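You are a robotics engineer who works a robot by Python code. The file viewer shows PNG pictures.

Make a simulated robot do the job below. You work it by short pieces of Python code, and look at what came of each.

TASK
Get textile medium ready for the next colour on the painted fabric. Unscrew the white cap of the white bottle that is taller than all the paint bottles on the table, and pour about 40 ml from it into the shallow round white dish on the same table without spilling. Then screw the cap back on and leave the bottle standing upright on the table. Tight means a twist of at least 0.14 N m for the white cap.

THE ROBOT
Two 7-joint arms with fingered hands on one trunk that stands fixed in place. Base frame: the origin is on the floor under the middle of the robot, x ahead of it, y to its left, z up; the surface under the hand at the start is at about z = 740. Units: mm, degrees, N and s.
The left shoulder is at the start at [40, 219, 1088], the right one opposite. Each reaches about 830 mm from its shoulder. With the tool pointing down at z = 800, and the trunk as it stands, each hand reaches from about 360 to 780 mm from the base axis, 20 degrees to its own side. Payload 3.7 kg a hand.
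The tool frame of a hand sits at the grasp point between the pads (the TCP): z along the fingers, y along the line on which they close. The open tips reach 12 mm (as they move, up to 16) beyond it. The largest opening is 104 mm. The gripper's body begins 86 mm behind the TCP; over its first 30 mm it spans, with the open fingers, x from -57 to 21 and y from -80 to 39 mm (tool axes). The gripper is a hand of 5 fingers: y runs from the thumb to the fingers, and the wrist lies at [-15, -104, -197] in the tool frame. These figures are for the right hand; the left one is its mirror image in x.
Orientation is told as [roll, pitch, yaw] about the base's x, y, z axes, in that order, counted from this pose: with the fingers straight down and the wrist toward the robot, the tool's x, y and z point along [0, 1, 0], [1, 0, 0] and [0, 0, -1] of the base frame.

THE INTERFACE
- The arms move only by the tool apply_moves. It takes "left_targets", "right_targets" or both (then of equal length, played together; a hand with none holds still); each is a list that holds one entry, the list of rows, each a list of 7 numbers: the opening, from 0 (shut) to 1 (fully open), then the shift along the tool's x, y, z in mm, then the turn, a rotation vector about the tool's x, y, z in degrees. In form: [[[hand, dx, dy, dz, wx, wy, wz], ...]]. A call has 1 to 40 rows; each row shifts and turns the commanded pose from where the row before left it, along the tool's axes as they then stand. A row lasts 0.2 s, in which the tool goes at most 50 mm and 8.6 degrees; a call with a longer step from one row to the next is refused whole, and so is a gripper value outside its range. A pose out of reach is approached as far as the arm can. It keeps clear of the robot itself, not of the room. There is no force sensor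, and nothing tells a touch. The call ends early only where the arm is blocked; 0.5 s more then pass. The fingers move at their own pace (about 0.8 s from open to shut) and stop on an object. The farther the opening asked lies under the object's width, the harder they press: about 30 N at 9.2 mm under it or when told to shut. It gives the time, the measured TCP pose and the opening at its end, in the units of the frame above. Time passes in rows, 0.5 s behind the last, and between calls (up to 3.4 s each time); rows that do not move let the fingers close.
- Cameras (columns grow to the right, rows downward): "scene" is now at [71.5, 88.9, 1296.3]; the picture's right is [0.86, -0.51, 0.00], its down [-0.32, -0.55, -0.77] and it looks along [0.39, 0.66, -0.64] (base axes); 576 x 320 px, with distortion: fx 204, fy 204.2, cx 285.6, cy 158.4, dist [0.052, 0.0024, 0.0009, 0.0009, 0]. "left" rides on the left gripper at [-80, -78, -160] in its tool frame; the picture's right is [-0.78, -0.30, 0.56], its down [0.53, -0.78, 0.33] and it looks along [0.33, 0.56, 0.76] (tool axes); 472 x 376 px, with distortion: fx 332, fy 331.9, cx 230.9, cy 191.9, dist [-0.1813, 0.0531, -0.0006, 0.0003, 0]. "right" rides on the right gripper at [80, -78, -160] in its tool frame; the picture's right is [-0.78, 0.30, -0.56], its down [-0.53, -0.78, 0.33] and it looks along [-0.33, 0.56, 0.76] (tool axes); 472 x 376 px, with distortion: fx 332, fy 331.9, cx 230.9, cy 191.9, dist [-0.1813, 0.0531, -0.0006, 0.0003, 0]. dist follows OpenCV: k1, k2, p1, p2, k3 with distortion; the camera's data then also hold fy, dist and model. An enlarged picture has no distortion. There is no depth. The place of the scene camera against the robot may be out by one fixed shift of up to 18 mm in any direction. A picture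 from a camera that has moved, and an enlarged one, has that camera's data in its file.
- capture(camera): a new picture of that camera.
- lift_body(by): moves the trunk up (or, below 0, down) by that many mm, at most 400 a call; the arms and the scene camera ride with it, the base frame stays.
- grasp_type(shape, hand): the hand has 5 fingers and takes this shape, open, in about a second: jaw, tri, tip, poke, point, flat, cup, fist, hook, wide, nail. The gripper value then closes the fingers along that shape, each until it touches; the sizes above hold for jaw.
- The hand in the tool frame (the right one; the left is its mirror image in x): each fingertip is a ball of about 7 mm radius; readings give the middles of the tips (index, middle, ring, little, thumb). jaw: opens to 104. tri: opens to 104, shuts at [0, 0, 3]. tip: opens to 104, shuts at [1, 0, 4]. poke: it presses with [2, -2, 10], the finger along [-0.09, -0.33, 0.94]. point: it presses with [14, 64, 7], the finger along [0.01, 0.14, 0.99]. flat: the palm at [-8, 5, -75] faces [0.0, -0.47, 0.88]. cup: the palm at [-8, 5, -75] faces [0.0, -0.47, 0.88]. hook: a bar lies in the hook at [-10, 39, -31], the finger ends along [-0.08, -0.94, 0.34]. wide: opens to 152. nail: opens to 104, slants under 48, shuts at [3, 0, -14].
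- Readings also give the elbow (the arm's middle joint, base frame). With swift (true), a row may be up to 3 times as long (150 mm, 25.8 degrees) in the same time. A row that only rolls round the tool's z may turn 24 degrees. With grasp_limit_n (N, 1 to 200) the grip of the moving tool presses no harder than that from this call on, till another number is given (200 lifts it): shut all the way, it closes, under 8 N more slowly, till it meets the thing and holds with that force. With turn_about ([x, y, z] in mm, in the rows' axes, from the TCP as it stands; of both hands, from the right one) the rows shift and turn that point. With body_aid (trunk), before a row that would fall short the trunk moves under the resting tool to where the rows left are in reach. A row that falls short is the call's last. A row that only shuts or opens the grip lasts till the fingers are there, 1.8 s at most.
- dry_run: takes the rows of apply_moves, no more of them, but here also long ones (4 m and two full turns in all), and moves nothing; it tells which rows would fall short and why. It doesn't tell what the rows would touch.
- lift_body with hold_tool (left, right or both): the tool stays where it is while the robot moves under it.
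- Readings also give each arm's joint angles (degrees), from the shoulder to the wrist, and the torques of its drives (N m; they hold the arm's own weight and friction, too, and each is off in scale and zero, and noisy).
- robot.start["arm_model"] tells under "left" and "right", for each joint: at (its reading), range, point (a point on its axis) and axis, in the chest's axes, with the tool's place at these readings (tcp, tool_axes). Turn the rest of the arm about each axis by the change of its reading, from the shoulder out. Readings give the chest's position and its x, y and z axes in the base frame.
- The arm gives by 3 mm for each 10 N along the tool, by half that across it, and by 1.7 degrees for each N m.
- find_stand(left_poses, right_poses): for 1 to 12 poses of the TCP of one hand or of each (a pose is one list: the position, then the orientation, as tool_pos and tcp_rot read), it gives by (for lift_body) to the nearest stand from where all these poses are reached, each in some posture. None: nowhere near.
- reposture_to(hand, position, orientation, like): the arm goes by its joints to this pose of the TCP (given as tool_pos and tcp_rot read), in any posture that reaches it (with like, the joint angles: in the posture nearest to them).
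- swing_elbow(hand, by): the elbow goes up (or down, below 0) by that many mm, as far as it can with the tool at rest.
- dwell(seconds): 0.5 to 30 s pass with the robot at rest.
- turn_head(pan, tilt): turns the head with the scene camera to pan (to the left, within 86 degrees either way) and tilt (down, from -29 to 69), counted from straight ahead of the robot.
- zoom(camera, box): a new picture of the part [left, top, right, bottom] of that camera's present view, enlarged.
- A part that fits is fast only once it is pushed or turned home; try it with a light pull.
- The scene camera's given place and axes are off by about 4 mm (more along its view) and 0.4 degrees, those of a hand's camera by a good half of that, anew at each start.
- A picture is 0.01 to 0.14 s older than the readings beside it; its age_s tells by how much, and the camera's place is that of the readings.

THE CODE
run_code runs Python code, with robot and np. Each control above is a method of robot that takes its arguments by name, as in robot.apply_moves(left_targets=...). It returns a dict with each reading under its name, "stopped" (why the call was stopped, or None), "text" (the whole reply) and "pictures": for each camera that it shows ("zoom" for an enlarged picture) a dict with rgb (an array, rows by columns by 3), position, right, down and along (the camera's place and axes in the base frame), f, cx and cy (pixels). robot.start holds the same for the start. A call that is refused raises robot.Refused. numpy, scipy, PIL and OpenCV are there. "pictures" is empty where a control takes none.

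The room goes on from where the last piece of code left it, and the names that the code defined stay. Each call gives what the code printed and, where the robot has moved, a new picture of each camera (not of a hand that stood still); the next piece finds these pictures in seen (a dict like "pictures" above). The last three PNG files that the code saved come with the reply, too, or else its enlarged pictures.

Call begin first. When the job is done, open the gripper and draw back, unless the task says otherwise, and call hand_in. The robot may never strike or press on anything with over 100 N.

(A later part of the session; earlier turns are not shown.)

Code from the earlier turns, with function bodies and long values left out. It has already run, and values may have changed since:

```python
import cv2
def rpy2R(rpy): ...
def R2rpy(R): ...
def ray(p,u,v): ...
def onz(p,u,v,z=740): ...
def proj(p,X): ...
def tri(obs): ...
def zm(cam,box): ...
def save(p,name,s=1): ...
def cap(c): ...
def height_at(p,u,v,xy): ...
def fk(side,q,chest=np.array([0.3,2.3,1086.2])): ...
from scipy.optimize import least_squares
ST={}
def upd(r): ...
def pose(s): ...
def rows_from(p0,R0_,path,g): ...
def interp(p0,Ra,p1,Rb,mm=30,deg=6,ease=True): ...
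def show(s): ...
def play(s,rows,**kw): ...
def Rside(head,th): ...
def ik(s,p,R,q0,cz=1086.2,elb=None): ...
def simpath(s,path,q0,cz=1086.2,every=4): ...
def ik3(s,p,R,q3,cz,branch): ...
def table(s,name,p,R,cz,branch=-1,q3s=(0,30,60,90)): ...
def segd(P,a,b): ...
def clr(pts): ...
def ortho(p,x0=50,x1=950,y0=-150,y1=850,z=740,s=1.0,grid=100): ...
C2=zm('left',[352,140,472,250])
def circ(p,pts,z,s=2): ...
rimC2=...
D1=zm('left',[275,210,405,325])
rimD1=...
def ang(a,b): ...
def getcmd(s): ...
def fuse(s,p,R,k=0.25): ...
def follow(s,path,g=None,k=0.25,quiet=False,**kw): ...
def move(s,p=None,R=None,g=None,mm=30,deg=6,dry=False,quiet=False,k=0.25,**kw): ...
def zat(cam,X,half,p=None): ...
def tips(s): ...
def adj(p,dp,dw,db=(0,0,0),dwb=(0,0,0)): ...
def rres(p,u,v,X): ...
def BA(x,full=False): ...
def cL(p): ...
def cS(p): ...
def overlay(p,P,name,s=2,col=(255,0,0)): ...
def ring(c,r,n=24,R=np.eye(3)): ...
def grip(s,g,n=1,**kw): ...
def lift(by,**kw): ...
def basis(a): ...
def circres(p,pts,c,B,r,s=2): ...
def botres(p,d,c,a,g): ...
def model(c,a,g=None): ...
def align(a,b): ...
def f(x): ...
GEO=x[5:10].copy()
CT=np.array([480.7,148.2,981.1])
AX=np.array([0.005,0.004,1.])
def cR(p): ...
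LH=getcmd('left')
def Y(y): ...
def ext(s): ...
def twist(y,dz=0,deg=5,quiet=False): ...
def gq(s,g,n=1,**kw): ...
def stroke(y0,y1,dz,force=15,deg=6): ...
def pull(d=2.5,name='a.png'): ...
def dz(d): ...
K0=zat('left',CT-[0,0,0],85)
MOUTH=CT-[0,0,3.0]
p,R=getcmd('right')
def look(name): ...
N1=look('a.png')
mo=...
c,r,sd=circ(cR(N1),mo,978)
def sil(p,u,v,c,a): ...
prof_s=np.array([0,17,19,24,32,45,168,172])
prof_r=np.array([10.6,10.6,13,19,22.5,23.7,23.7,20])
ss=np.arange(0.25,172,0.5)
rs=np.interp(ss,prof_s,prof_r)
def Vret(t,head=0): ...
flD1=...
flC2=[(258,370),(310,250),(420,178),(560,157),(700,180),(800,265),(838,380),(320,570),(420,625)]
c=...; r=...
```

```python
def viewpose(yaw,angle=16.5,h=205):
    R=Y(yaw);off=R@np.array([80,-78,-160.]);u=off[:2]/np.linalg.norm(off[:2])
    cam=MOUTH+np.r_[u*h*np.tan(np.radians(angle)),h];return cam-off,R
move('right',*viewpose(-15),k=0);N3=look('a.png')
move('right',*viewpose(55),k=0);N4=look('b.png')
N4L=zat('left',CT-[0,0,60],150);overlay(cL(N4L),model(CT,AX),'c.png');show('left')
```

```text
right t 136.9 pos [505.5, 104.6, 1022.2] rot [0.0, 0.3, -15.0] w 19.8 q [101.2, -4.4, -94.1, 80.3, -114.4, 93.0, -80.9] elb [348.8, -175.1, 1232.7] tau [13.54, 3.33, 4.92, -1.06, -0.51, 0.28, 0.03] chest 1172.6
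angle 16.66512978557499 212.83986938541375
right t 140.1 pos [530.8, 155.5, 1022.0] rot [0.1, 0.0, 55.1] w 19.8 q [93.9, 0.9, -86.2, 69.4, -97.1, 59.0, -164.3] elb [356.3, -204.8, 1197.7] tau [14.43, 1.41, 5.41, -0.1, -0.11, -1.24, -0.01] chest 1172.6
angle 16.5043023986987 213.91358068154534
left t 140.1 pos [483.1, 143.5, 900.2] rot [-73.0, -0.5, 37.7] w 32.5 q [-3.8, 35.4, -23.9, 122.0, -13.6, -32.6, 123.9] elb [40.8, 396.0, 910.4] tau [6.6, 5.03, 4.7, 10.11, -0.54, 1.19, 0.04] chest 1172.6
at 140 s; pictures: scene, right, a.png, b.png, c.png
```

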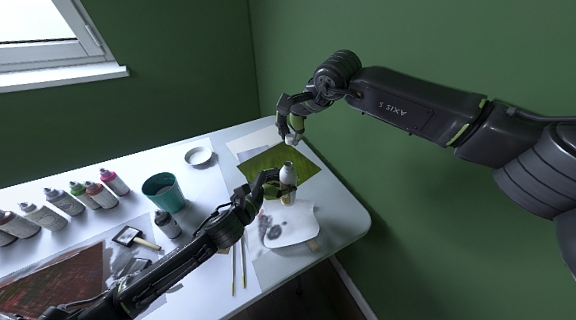

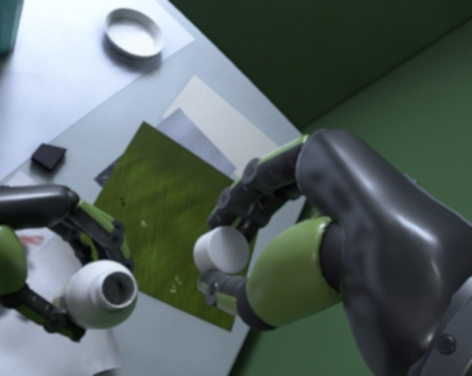

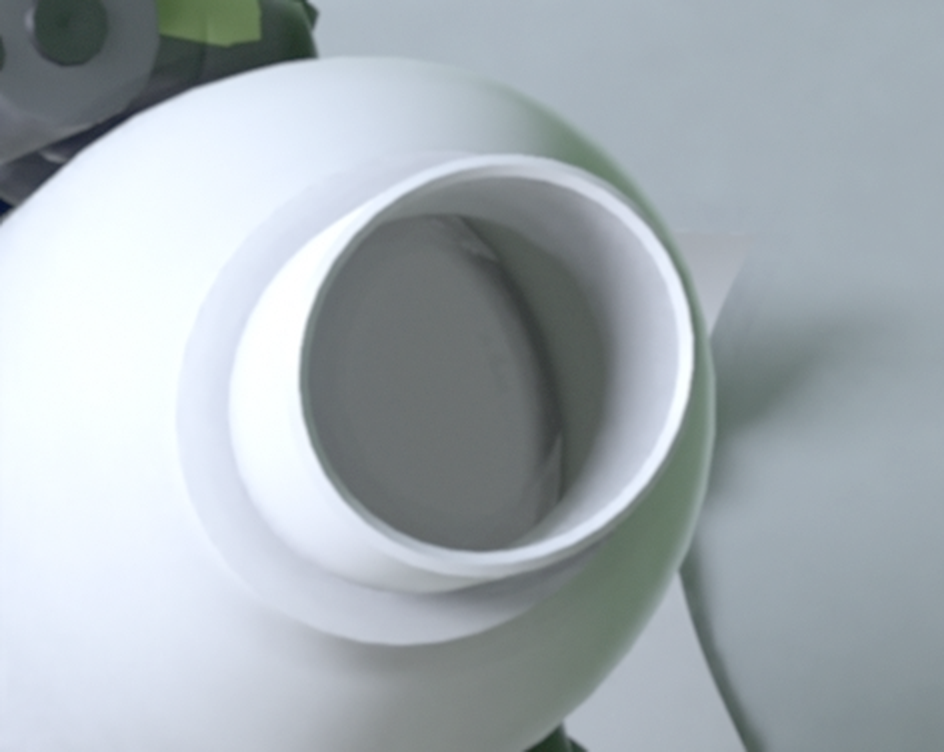

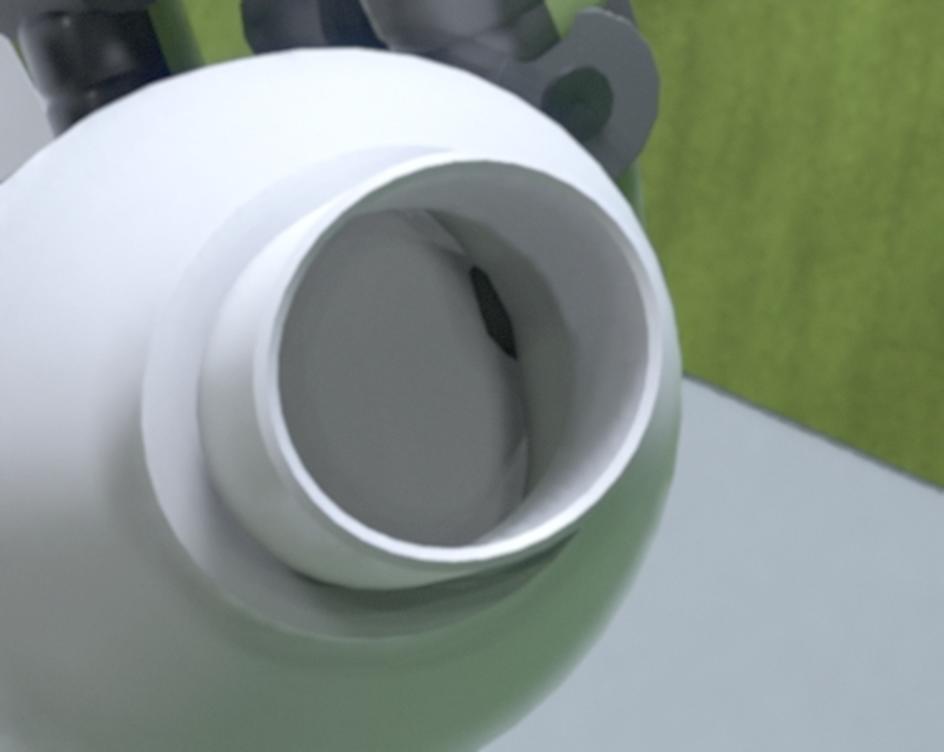

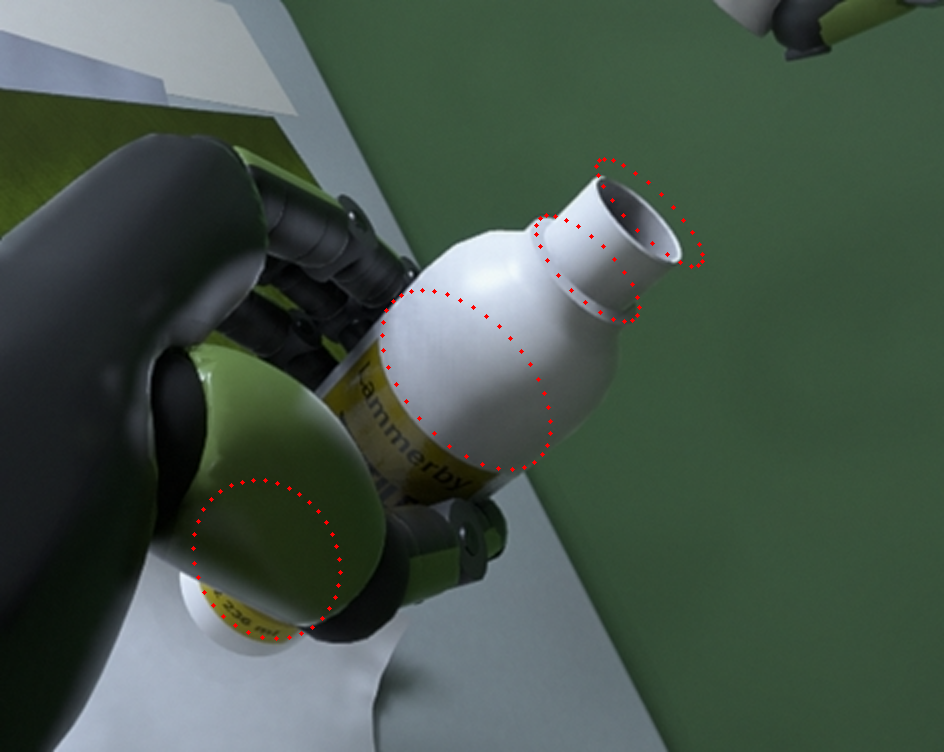

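```python
def level(P,mo,edge,rr=23.7,ax=np.array([0,0,1.]),z=978):
    c,r,sd=circ(cR(P),mo,z);c=np.r_[c,z];B=basis(ax);out=[]
    for u,v in edge:
        o,d=ray(cR(P),u/2,v/2);o=B.T@(o-c);d=B.T@d
        A=d[:2]@d[:2];Bq=2*o[:2]@d[:2];Cq=o[:2]@o[:2]-rr*rr;t=(-Bq+np.sqrt(Bq*Bq-4*A*Cq))/2/A;out.append(-(o+t*d)[2])
    print(c,round(r,2),np.array(out),np.mean(out).round(1));return np.mean(out)
mo3=[(304,375),(330,270),(400,192),(500,160),(600,188),(665,262),(690,365),(660,465),(585,535),(485,557),(390,530),(325,460)]
mo4=[(273,370),(298,265),(368,190),(465,157),(560,182),(632,258),(655,360),(628,462),(550,532),(450,552),(355,525),(293,455)]
e3=[(462,217),(497,262),(535,330),(555,390),(564,440),(562,497)];e4=[(430,212),(470,258),(500,305),(518,360),(528,430),(526,492)]
e1=[(440,262),(490,322),(530,400),(550,465),(552,508)]
for ax in ([0,0,1.],AX):
    level(N1,mo,e1,ax=np.array(ax));level(N3,mo3,e3,ax=np.array(ax));level(N4,mo4,e4,ax=np.array(ax))
# bottle in the left tool frame
pL,RL=LH
M_T=RL.T@(np.array([481.3,147.8,978.0])-pL);A_T=RL.T@(AX/np.linalg.norm(AX));print(M_T,A_T,getcmd('left')[0],pL)
```

```text
[481.84 147.49 978.  ] 10.81 [76.55 76.08 74.17 71.18 70.02] 73.6
[480.74 147.09 978.  ] 10.76 [69.77 70.08 69.12 67.74 66.22 65.22] 68.0
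[480.04 148.4  978.  ] 10.67 [71.52 71.22 70.29 70.24 69.67 68.74] 70.3
[481.84 147.49 978.  ] 10.81 [75.08 74.97 73.5  70.87 69.93] 72.9
[480.74 147.09 978.  ] 10.76 [69.21 69.84 69.28 68.2  66.91 66.17] 68.3
[480.04 148.4  978.  ] 10.67 [69.75 69.58 68.79 68.88 68.51 67.78] 68.9
[-73.55   1.87 -26.79] [-0.96  0.01 -0.29] [482.76 143.94 899.81] [482.76 143.94 899.81]
at 140 s; pictures: none, as the robot has not moved
```

```python
def pourpose(lip,t,phi=-45,psi=0):
    t,phi,psi=np.radians([t,phi,psi])
    d0=np.array([0,0,1.])-A_T*A_T[2];d0/=np.linalg.norm(d0);e0=np.cross(A_T,d0)
    if e0[1]>0:e0=-e0
    d=np.cos(psi)*d0+np.sin(psi)*e0
    Aw=np.array([np.cos(phi)*np.sin(t),np.sin(phi)*np.sin(t),np.cos(t)]);dw=np.array([np.cos(phi)*np.cos(t),np.sin(phi)*np.cos(t),-np.sin(t)])
    R=np.stack([Aw,dw,np.cross(Aw,dw)],1)@np.stack([A_T,d,np.cross(A_T,d)],1).T
    return np.array(lip,float)-R@(M_T+11*d),R
def botpts(p,R):
    m=p+R@M_T;a=R@A_T;B=basis(a)
    return np.vstack([ring(m,11.5,24,B),ring(m-a*14.4,14.3,24,B),ring(m-a*(GEO[3]-3),GEO[1],36,B),ring(m-a*(GEO[4]-3),GEO[1],36,B)])
DC=np.array([612,584.])
LIP=DC+np.array([-3,3])
way=[pourpose([495,270,1010],0,-50),pourpose([570,400,1010],30,-48),pourpose([*LIP,930],55),pourpose([*LIP,850],68),pourpose([*LIP,805],78),pourpose([*LIP,800],85)]
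cur=getcmd('left');pa=[]
for w in way:
    pa+=interp(*cur,*w,mm=40,deg=8,ease=False);cur=w;print(w[0],R2rpy(w[1]),'base',w[0]+w[1]@(M_T-174*A_T))
simpath('left',pa,ST['left_joint angles'],cz=1173,every=3)
print(len(pa),robot.dry_run(left_targets=[rows_from(*getcmd('left'),pa,0)])['text'])
```

```text
[489.89 274.94 931.8 ] [-72.87  -0.84  39.74] base [487.93 278.43 836.  ]
[539.19 433.11 945.81] [-42.86  -0.6   41.35] base [505.41 471.73 864.81]
[560.32 634.64 890.94] [-17.87  -0.27  44.16] base [503.75 692.25 839.21]
[555.34 639.62 827.26] [-4.87 -0.07 44.12] base [492.01 703.99 795.02]
[553.35 641.6  795.66] [ 5.13  0.08 44.12] base [487.03 708.97 779.58]
[552.96 642.   800.23] [12.13  0.19 44.14] base [485.75 710.25 795.79]
0 [ -5.  40. -20. 122. -10. -30. 126.] err 0.0 elb [ 36. 420. 928.] wr [283. 263. 951.]
3 [-12.  55.  -8. 119.  -1. -20. 132.] err 0.0 elb [ 20. 478. 991.] wr [286. 356. 974.]
6 [  4.  80. -22. 110.  26. -22. 121.] err 0.0 elb [  63.  530. 1113.] wr [ 329.  430. 1040.]
9 [ 24.  79. -31.  94.  62. -34.  75.] err 0.0 elb [  84.  528. 1116.] wr [ 374.  497. 1080.]
12 [ 36.  71. -34.  72.  68. -44.  48.] err 0.0 elb [ 119.  516. 1092.] wr [ 408.  569. 1079.]
15 [ 48.  60. -40.  49.  59. -49.  32.] err 0.0 elb [ 176.  488. 1074.] wr [ 445.  602. 1049.]
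18 [ 53.  51. -49.  38.  43. -49.  35.] err 0.0 elb [ 217.  456. 1057.] wr [480. 567. 994.]
19 [ 56.  48. -52.  36.  37. -53.  36.] err 0.0 elb [ 230.  446. 1060.] wr [497. 551. 997.]
20 every row is in reach
left fingertips at the last pose, as now bent (base frame): [[574.0, 655.0, 795.0], [564.0, 668.0, 798.0], [553.0, 679.0, 805.0], [542.0, 685.0, 820.0], [532.0, 623.0, 797.0]]
at 140 s; pictures: scene
```

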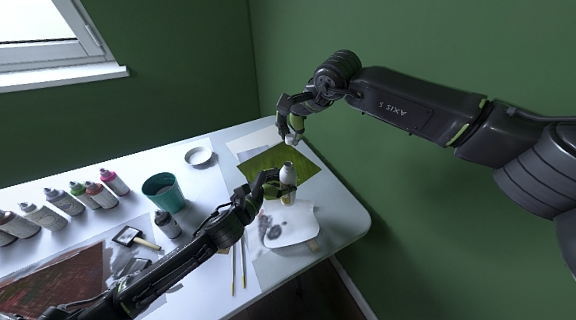

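```python
move('right',[520,150,1060],Y(55),k=0,quiet=True)
for w in way[:3]:
    move('left',*w,mm=15,deg=3,k=0.15)
upd(robot.turn_head(pan=40,tilt=40))
def dishview(a='a.png',b='b.png',c='c.png',half=95):
    Dd=np.r_[DC,760];m=botpts(*getcmd('left'))
    V1=zat('left',Dd,half);V2=zat('scene',Dd+[-10,10,25],27);V3=zat('right',Dd+[0,0,10],40)
    save(V1,a,2);save(V2,b,2);save(V3,c,2);return V1,V2,V3
V=dishview()
```

```text
left t 143.7 pos [490.4, 275.6, 932.5] rot [-72.8, -0.6, 39.7] w 32.5 q [-12.9, 54.7, -7.5, 119.0, -0.8, -19.9, 130.9] elb [18.8, 480.2, 996.2] tau [6.96, 10.45, 7.08, 7.44, -0.36, 0.97, -0.03] chest 1177.3
left t 146.9 pos [539.7, 433.7, 945.6] rot [-42.9, -0.6, 41.1] w 32.5 q [23.7, 81.4, -35.1, 101.0, 53.7, -29.4, 88.8] elb [77.6, 530.6, 1129.7] tau [8.38, 16.18, 10.15, 2.57, -0.43, 1.11, 0.05] chest 1178.9
left t 150.5 pos [559.6, 636.1, 889.9] rot [-18.0, -0.3, 44.1] w 32.9 q [46.6, 64.5, -38.1, 53.6, 66.4, -47.7, 32.6] elb [157.4, 500.6, 1089.9] tau [10.96, 13.57, 7.31, 4.35, -0.05, 1.2, 0.04] chest 1178.9
at 152 s; pictures: scene, right, left, a.png, b.png, c.png
```

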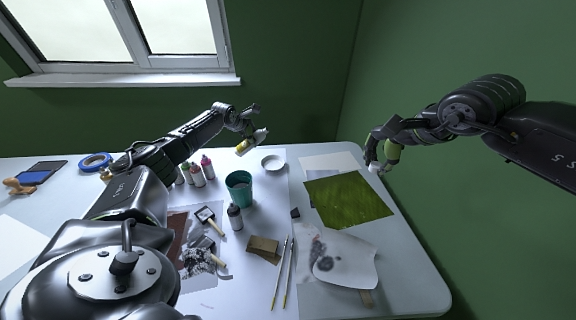

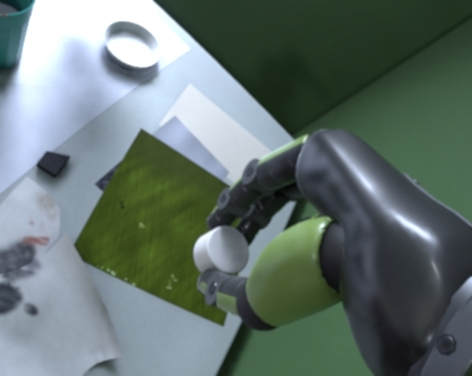

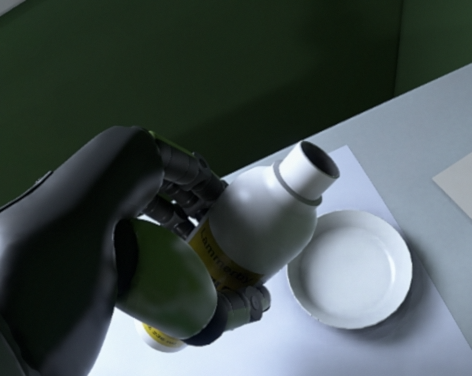

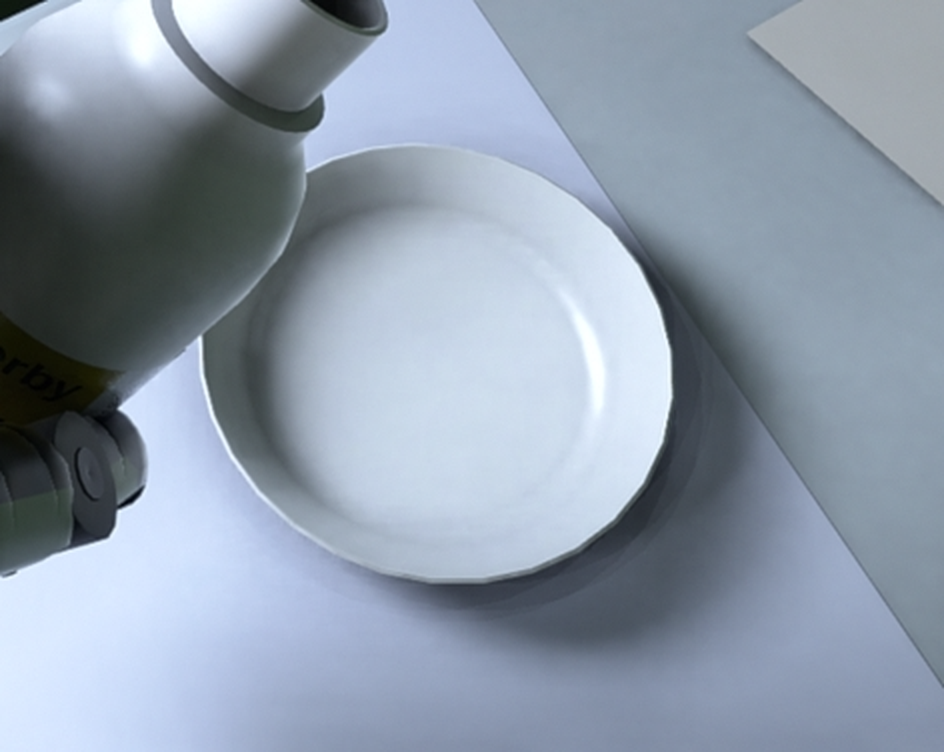

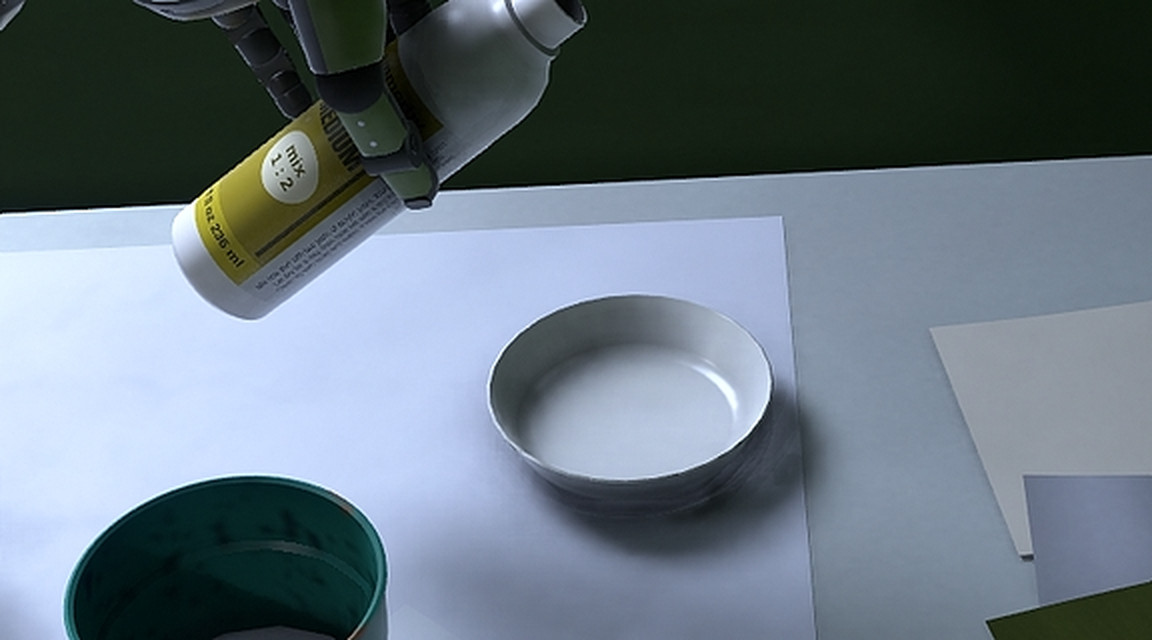

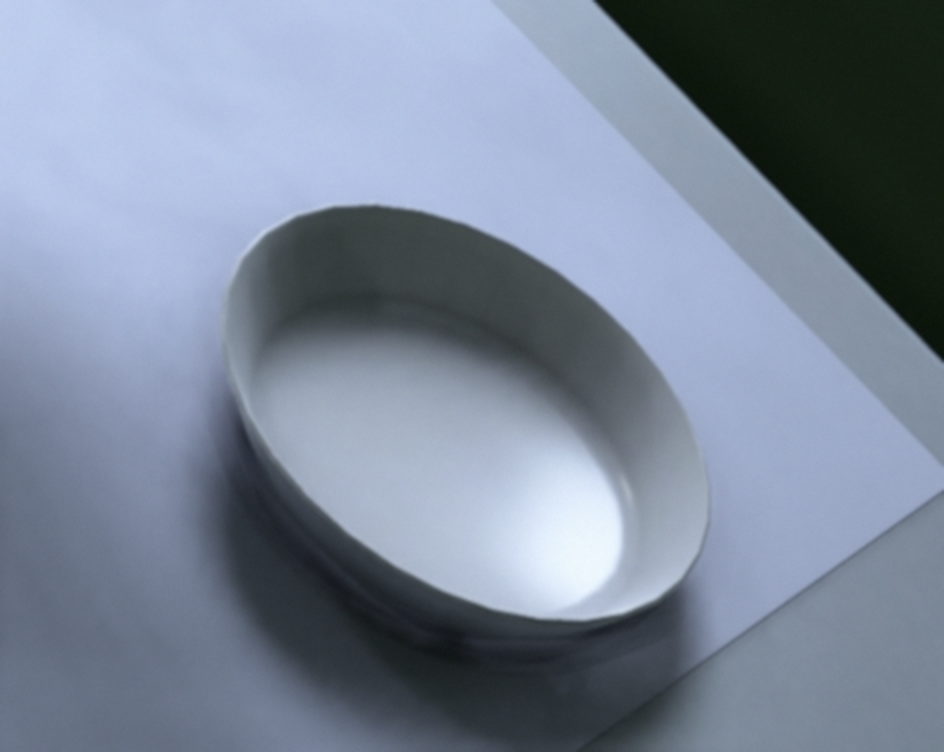

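```python
V_empty=V
move('left',*way[3],mm=12,deg=2,k=0.15)
p,R=getcmd('left');m=botpts(p,R);dr=ring([*DC,764],55.7,36)
O1=zat('left',p+R@(M_T-50*A_T),150);overlay(cL(O1),np.vstack([m,dr]),'a.png')
O2=zat('scene',p+R@(M_T-60*A_T)-[0,0,20],27);overlay(cS(O2),np.vstack([m,dr]),'b.png')
print(ST['left_fingertips'])
```

```text
left t 154.1 pos [555.6, 637.8, 826.7] rot [-4.9, -0.1, 44.1] w 32.9 q [48.7, 57.5, -44.1, 46.9, 52.3, -47.8, 35.0] elb [183.4, 480.5, 1068.8] tau [12.34, 13.39, 6.1, 4.46, -0.35, 0.93, 0.0] chest 1178.6
[[-5.2, 23.9, 4.1], [11.2, 25.7, 4.5], [27.0, 25.7, -0.2], [41.9, 22.0, -12.2], [-0.4, -28.5, 2.7]]
at 154 s; pictures: scene, left, a.png, b.png
```

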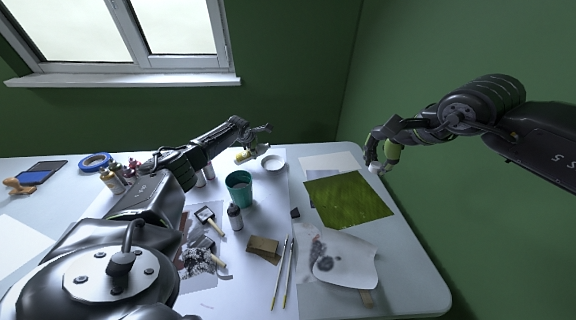

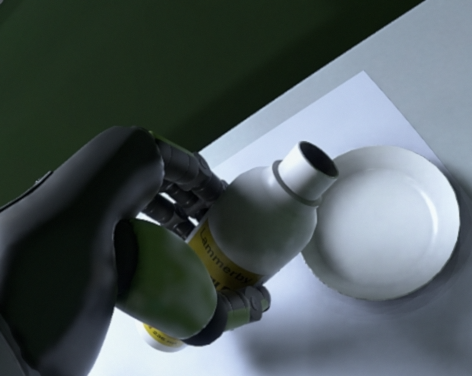

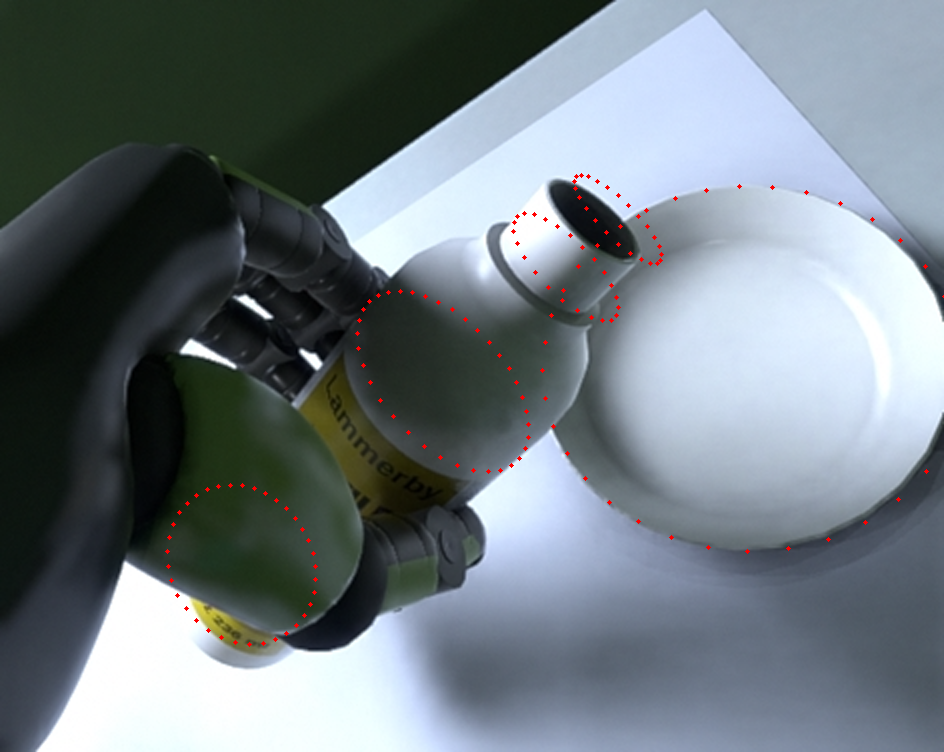

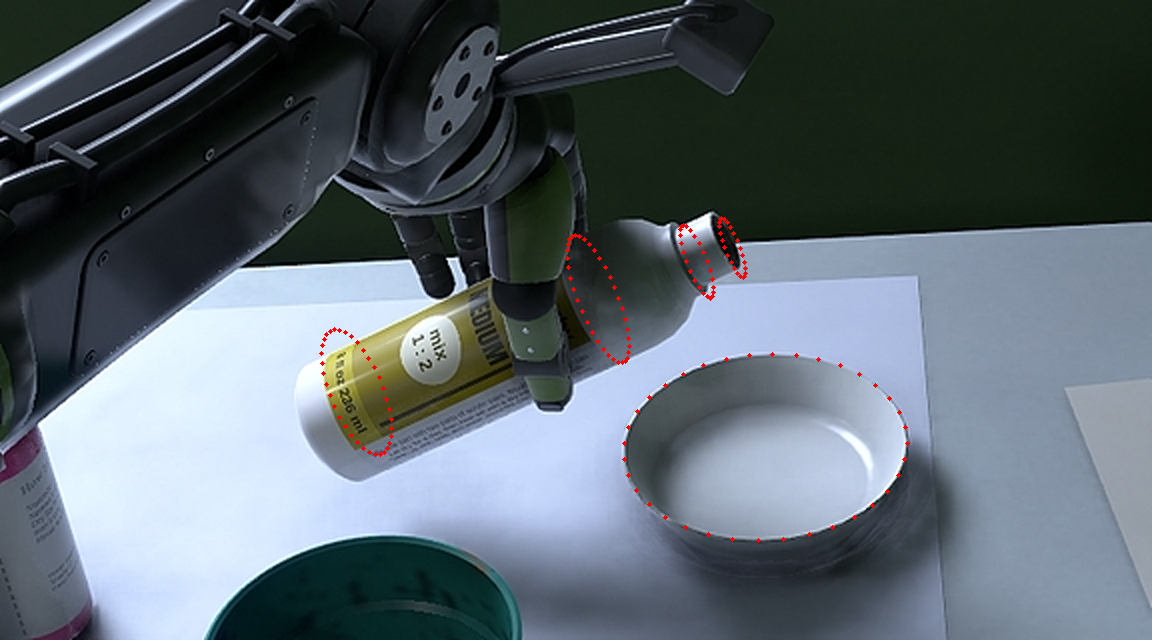

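```python
def bres(p,d,m,a):
    B=basis(a);a=B[:,2];M=dict(mo=(0,11.4),co=(14.6,14.3),l1=(GEO[3]-3,GEO[1]),l2=(GEO[4]-3,GEO[1]));e=[]
    for k in d:
        if k=='sil':
            for u,v in d[k]:
                o,dd=ray(p,u/2-.25,v/2-.25);n=np.cross(dd,a);e.append([abs((o-m)@n)/np.linalg.norm(n)-GEO[1]+0.3])
        else: e.append(circres(p,d[k],m-a*M[k][0],B,M[k][1]))
    return np.concatenate(e)
def fitbot(views,m0,a0):
    B=basis(a0)
    def f(x):
        a=B@np.array([x[3],x[4],1]);o=x[5:].reshape(-1,3)
        return np.concatenate([bres(adj(p,o[i],[0,0,0]),d,x[:3],a)/sg for i,(p,d,sg,so) in enumerate(views)]+[o[i]/v[3] for i,v in enumerate(views)])
    s=least_squares(f,np.r_[m0,0,0,np.zeros(3*len(views))]);x=s.x;a=B@np.array([x[3],x[4],1]);a/=np.linalg.norm(a)
    print('chi2',round(2*s.cost,1),len(s.fun),'mouth',x[:3],'tilt',np.degrees(np.arccos(a[2])).round(2),'az',np.degrees(np.arctan2(a[1],a[0])).round(1),x[5:]);return x[:3],a
o1=dict(mo=[(549,183),(552,200),(580,235),(625,261),(639,253),(622,220),(585,189)],co=[(488,232),(490,255),(520,292),(560,318),(590,325)],l1=[(343,345),(352,395),(385,445),(430,474),(470,480)],l2=[(194,603),(205,628),(235,650),(275,650)])
o2=dict(mo=[(712,212),(715,240),(733,273),(740,262),(730,228)],l2=[(328,352),(326,385),(338,420),(358,451)],sil=[(380,473),(500,421),(600,377),(330,351),(410,314),(488,278)])
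m,a=fitbot([(cL(O1),o1,0.3,0.8),(cS(O2),o2,0.6,3)],p+R@M_T,R@A_T)
M_T0,A_T0=M_T.copy(),A_T.copy();print(R.T@(m-p),R.T@a,M_T0,A_T0,'base',m-174*a)
```

```text
chi2 110.4 42 mouth [602.23 591.13 866.2 ] tilt 63.58 az -44.4 [ 0.14  0.06 -0.06 -1.59 -1.47  0.82]
[-70.31   0.13 -33.17] [-0.93  0.02 -0.37] [-73.55   1.87 -26.79] [-0.96  0.01 -0.29] base [490.96 700.22 788.78]
at 154 s; pictures: none, as the robot has not moved
```

```python
M_T,A_T=R.T@(m-p),R.T@a
def tiltto(t,z,deg=1.0,mm=6,lip=None):
    w=pourpose([*(LIP if lip is None else lip),z],t);move('left',*w,mm=mm,deg=deg,k=0,quiet=True)
    pm,Rm=pose('left');print('t',ST['time'],'cmd tilt',t,'meas',np.degrees(np.arccos((Rm@A_T)[2])).round(2),'pos err',pm-w[0],'base z',(w[0]+w[1]@(M_T-174*A_T))[2]-25*np.sin(np.radians(t)))
MB=[255,115,375,211]
def pv():
    U1=zm('left',[250,60,472,300]);U2=zm('scene',[224,136,310,184]);U3=zat('right',np.r_[DC,775],42)
    p,R=getcmd('left');save(U1,'a.png',2);overlay(cS(U2),botpts(p,R),'b.png');save(U3,'c.png',2);return U1,U2,U3
MZ0=zm('left',MB)
tiltto(75,820,deg=1.5)
MZ1=zm('left',MB)
U=pv()
```

```text
t 157.2 cmd tilt 75 meas 75.06 pos err [-0.09  0.78 -0.99] base z 761.4425245841144
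at 158 s; pictures: scene, left, a.png, b.png, c.png
```

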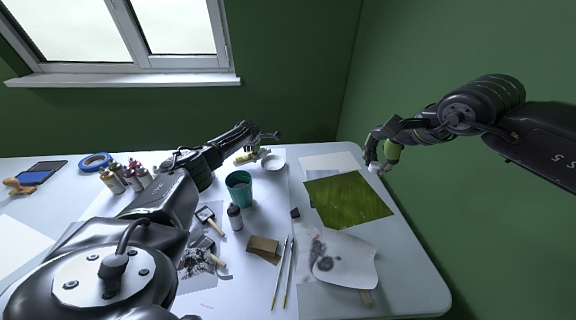

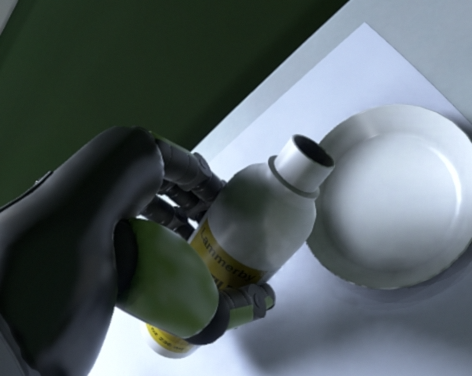

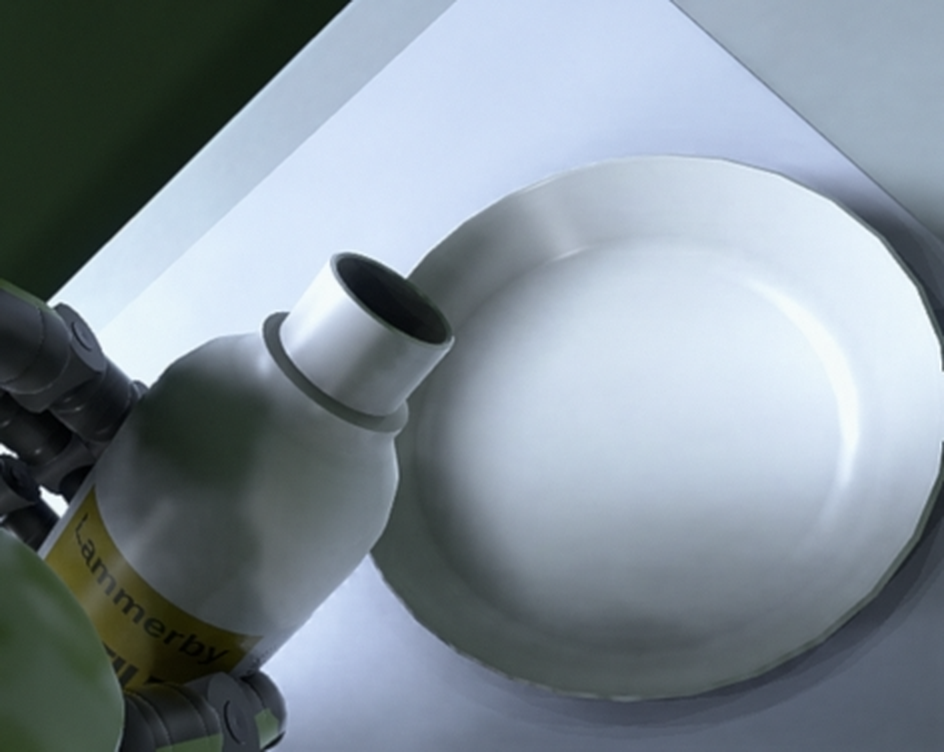

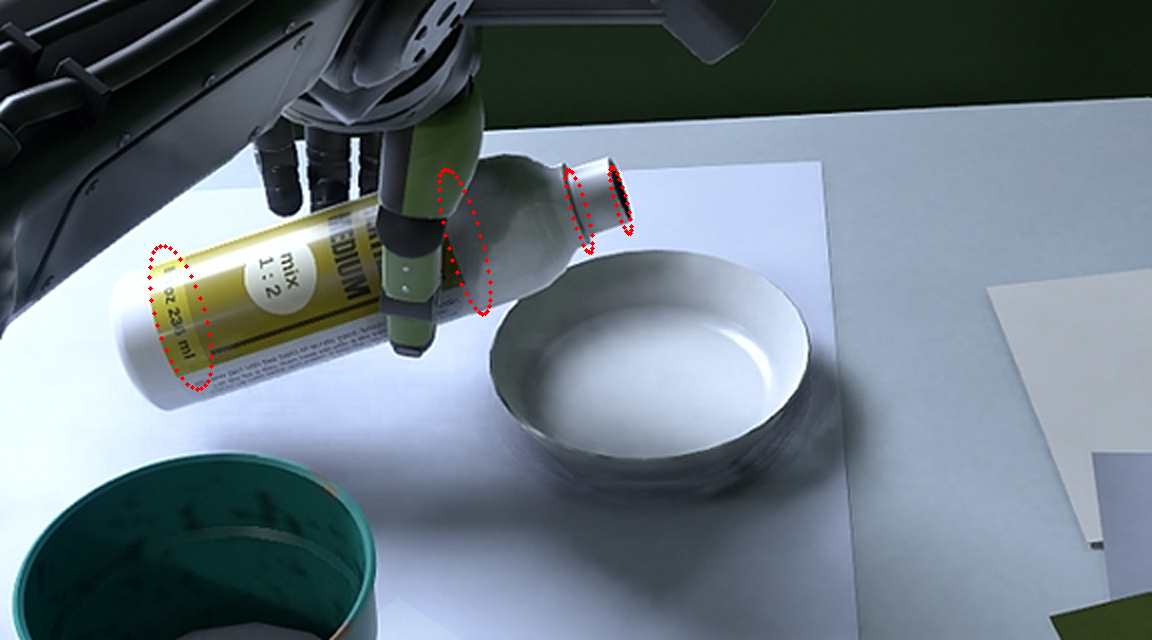

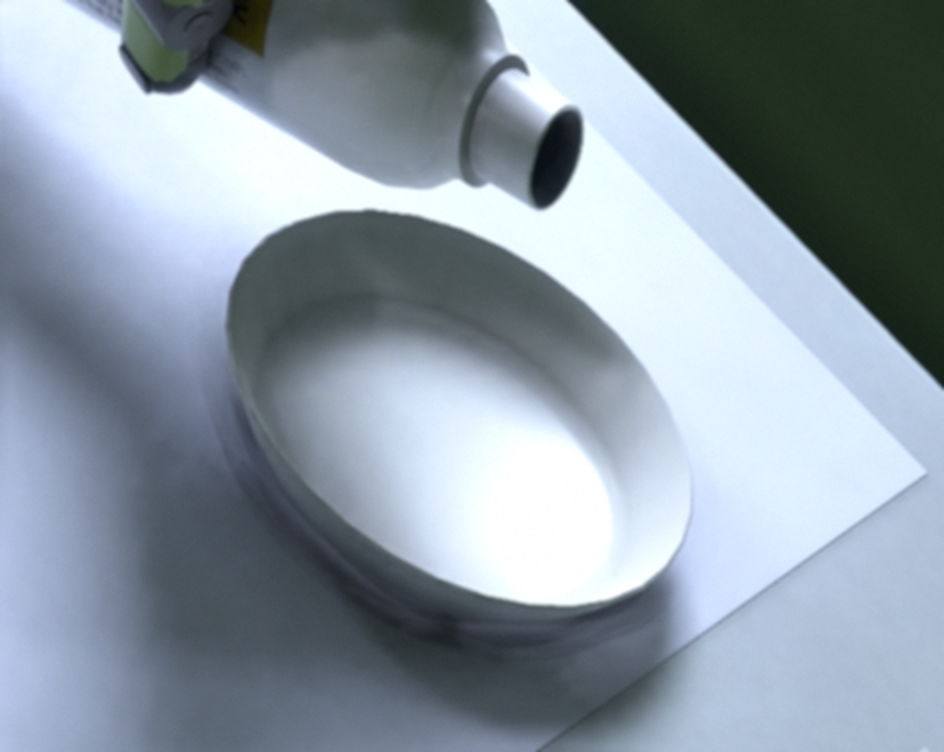

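```python
MZ2=zm('left',MB)
upd(robot.dwell(seconds=1.5));MZ3=zm('left',MB);show('left');print(ST['left_fingertips'])
save(np.vstack([np.hstack([MZ0['rgb'],MZ1['rgb']]),np.hstack([MZ2['rgb'],MZ3['rgb']])]),'a.png')
Q1=zm('left',[110,110,350,370]);save(Q1,'b.png',2)
Q2=zm('scene',[224,136,310,184]);save(Q2,'c.png',2)
```

```text
left t 159.6 pos [556.1, 643.2, 804.9] rot [6.6, 0.1, 43.6] w 31.0 q [53.2, 51.8, -49.3, 40.4, 41.4, -50.8, 35.7] elb [214.7, 460.0, 1063.8] tau [13.17, 10.78, 4.94, 3.65, -0.56, 0.72, 0.01] chest 1178.6
[[-5.2, 23.9, 4.1], [11.5, 25.5, 3.8], [28.5, 23.8, 1.4], [42.7, 18.6, -10.9], [-3.2, -28.0, 2.9]]
at 160 s; pictures: scene, a.png, b.png, c.png
```

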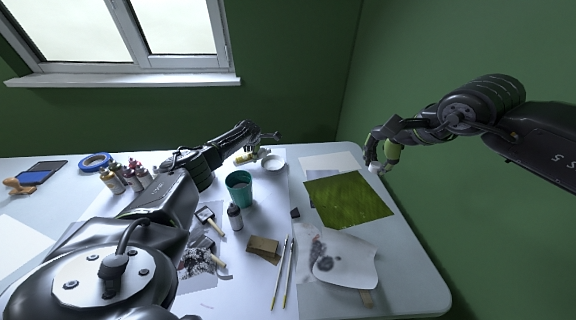

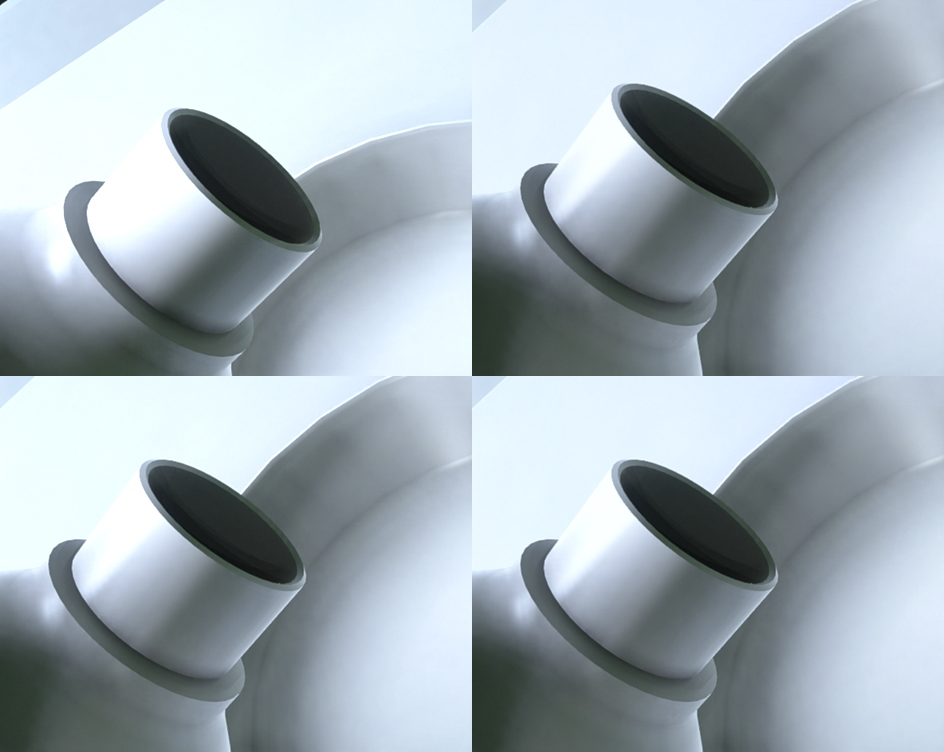

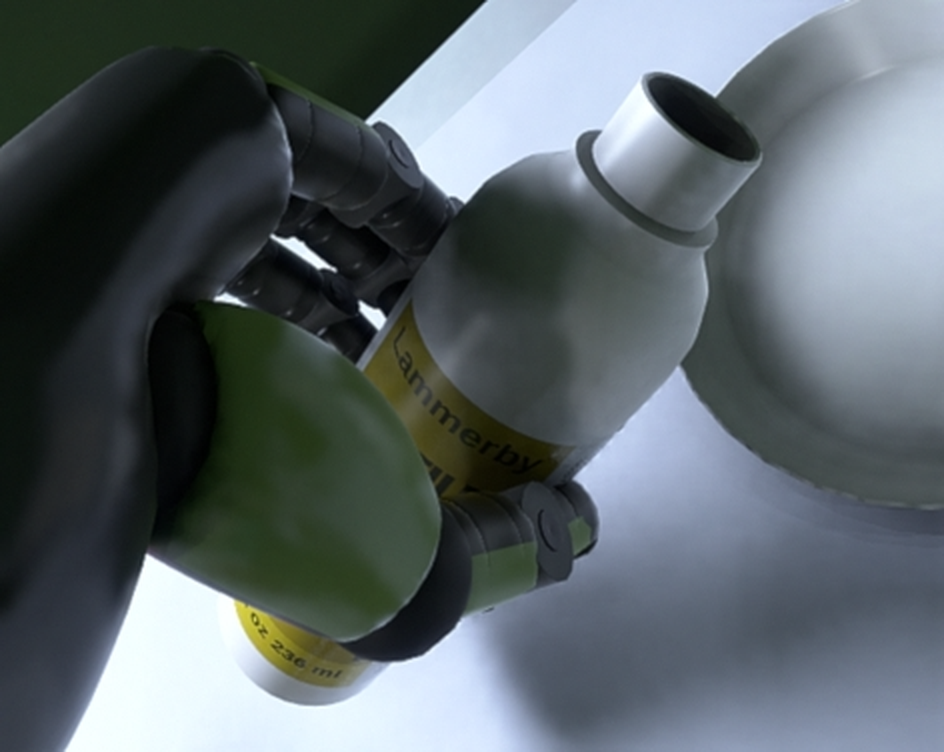

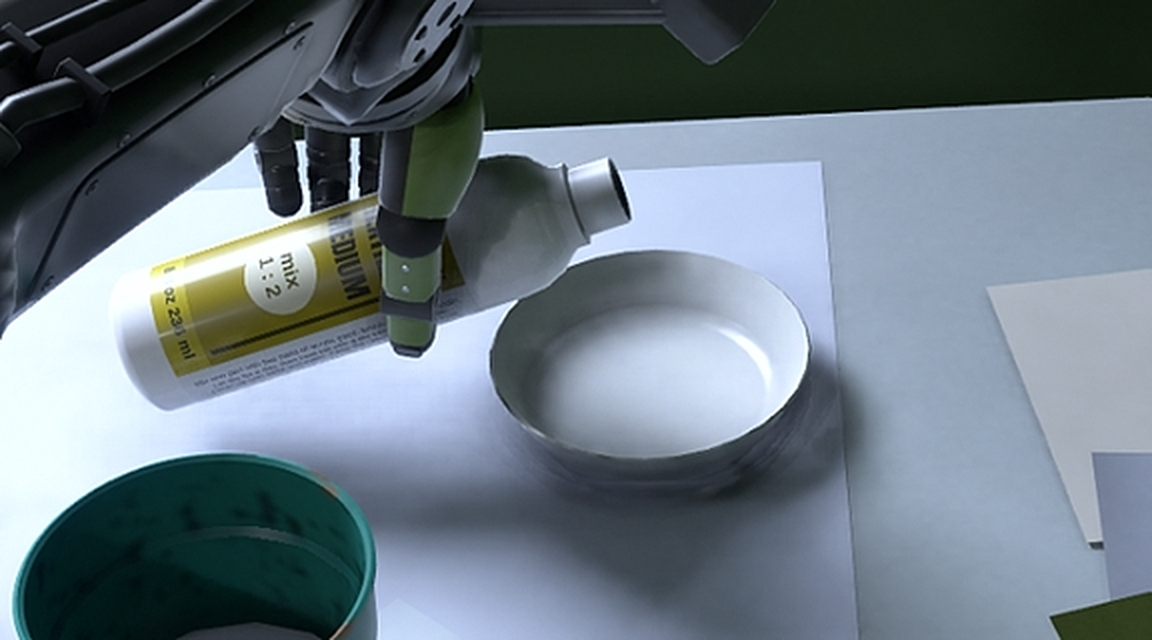

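```python
q1=dict(mo=[(643,76),(646,98),(680,138),(735,167),(761,160),(745,120),(700,85)],co=[(578,140),(582,175),(620,215),(670,243),(708,246)],l1=[(410,298),(418,350),(455,402),(510,435),(573,446)],l2=[(235,602),(245,640),(280,675),(345,687)])
q2=dict(mo=[(609,158),(611,190),(627,222),(633,212),(625,178)],l2=[(151,268),(152,305),(162,345),(177,377)],sil=[(200,400),(300,368),(470,314),(160,261),(250,233),(360,198)])
p,R=getcmd('left')
m,a=fitbot([(cL(Q1),q1,0.3,0.8),(cS(Q2),q2,0.6,3)],p+R@M_T,R@A_T)
M_T1,A_T1=M_T.copy(),A_T.copy();M_T,A_T=R.T@(m-p),R.T@a;print(M_T,A_T,M_T1,A_T1,'base',m-174*a,ang(A_T,A_T1))
def mouthpx(Z):
    g=cv2.GaussianBlur(Z['rgb'].astype(np.float32).mean(2),(0,0),1.0)
    n,lab,st,cen=cv2.connectedComponentsWithStats((g<85).astype(np.uint8))
    i=min([i for i in range(1,n) if st[i,4]>1500],key=lambda i:np.hypot(cen[i][0]-225,cen[i][1]-150));return cen[i],st[i,4]
for Z in(MZ0,MZ1,MZ2,MZ3):print(mouthpx(Z))
```

```text
chi2 94.8 42 mouth [608.54 591.39 835.5 ] tilt 73.16 az -41.3 [ 0.07  0.03  0.01 -0.37 -0.95 -0.2 ]
[-69.1    2.87 -37.95] [-0.91  0.08 -0.4 ] [-70.31   0.13 -33.17] [-0.93  0.02 -0.37] base [483.4  701.28 785.1 ] 4.014711206165515
(array([188.34, 258.44]), np.int32(20664))
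(array([226.01, 149.41]), np.int32(9571))
(array([225.69, 149.27]), np.int32(9345))
(array([225.84, 149.34]), np.int32(9489))
at 160 s; pictures: none, as the robot has not moved
```

```python
def mouthpx(Z):
    g=cv2.GaussianBlur(Z['rgb'].astype(np.float32).mean(2),(0,0),1.0)
    n,lab,st,cen=cv2.connectedComponentsWithStats((g<85).astype(np.uint8))
    i=min([i for i in range(1,n) if st[i,4]>1500],key=lambda i:np.hypot(cen[i][0]-225,cen[i][1]-150));ys,xs=np.nonzero(lab==i)
    return cen[i],st[i,4],xs.min(),ys.min()
PHI=-42
def tiltto(t,z,deg=0.7,mm=3,lip=None):
    w=pourpose([*(LIP if lip is None else lip),z],t,PHI);move('left',*w,mm=mm,deg=deg,k=0,quiet=True)
    pm,Rm=pose('left');print('t',ST['time'],'cmd tilt',t,'meas',np.degrees(np.arccos((Rm@A_T)[2])).round(2),'pos err',pm-w[0],'base z',round((w[0]+w[1]@(M_T-174*A_T))[2]-25*np.sin(np.radians(t)),1),'w',ST['left_grip_width'])
def pv():
    Z=zm('left',MB);print('mouth',mouthpx(Z))
    U1=zm('left',[250,60,472,300]);U2=zm('scene',[224,136,310,184]);U3=zat('right',np.r_[DC,775],42)
    p,R=getcmd('left');save(U1,'a.png',2);overlay(cS(U2),botpts(p,R),'b.png');save(U3,'c.png',2);return U1,U2,U3,Z
print(mouthpx(MZ3))
tiltto(77.5,815)
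U=pv()
```

```text
(array([225.84, 149.34]), np.int32(9489), np.int64(149), np.int64(90))
t 161.6 cmd tilt 77.5 meas 77.57 pos err [ 0.04 -1.19 -0.2 ] base z 763.7 w 31.0
mouth (array([226.82, 146.22]), np.int32(9844), np.int64(149), np.int64(90))
at 162 s; pictures: scene, left, a.png, b.png, c.png
```

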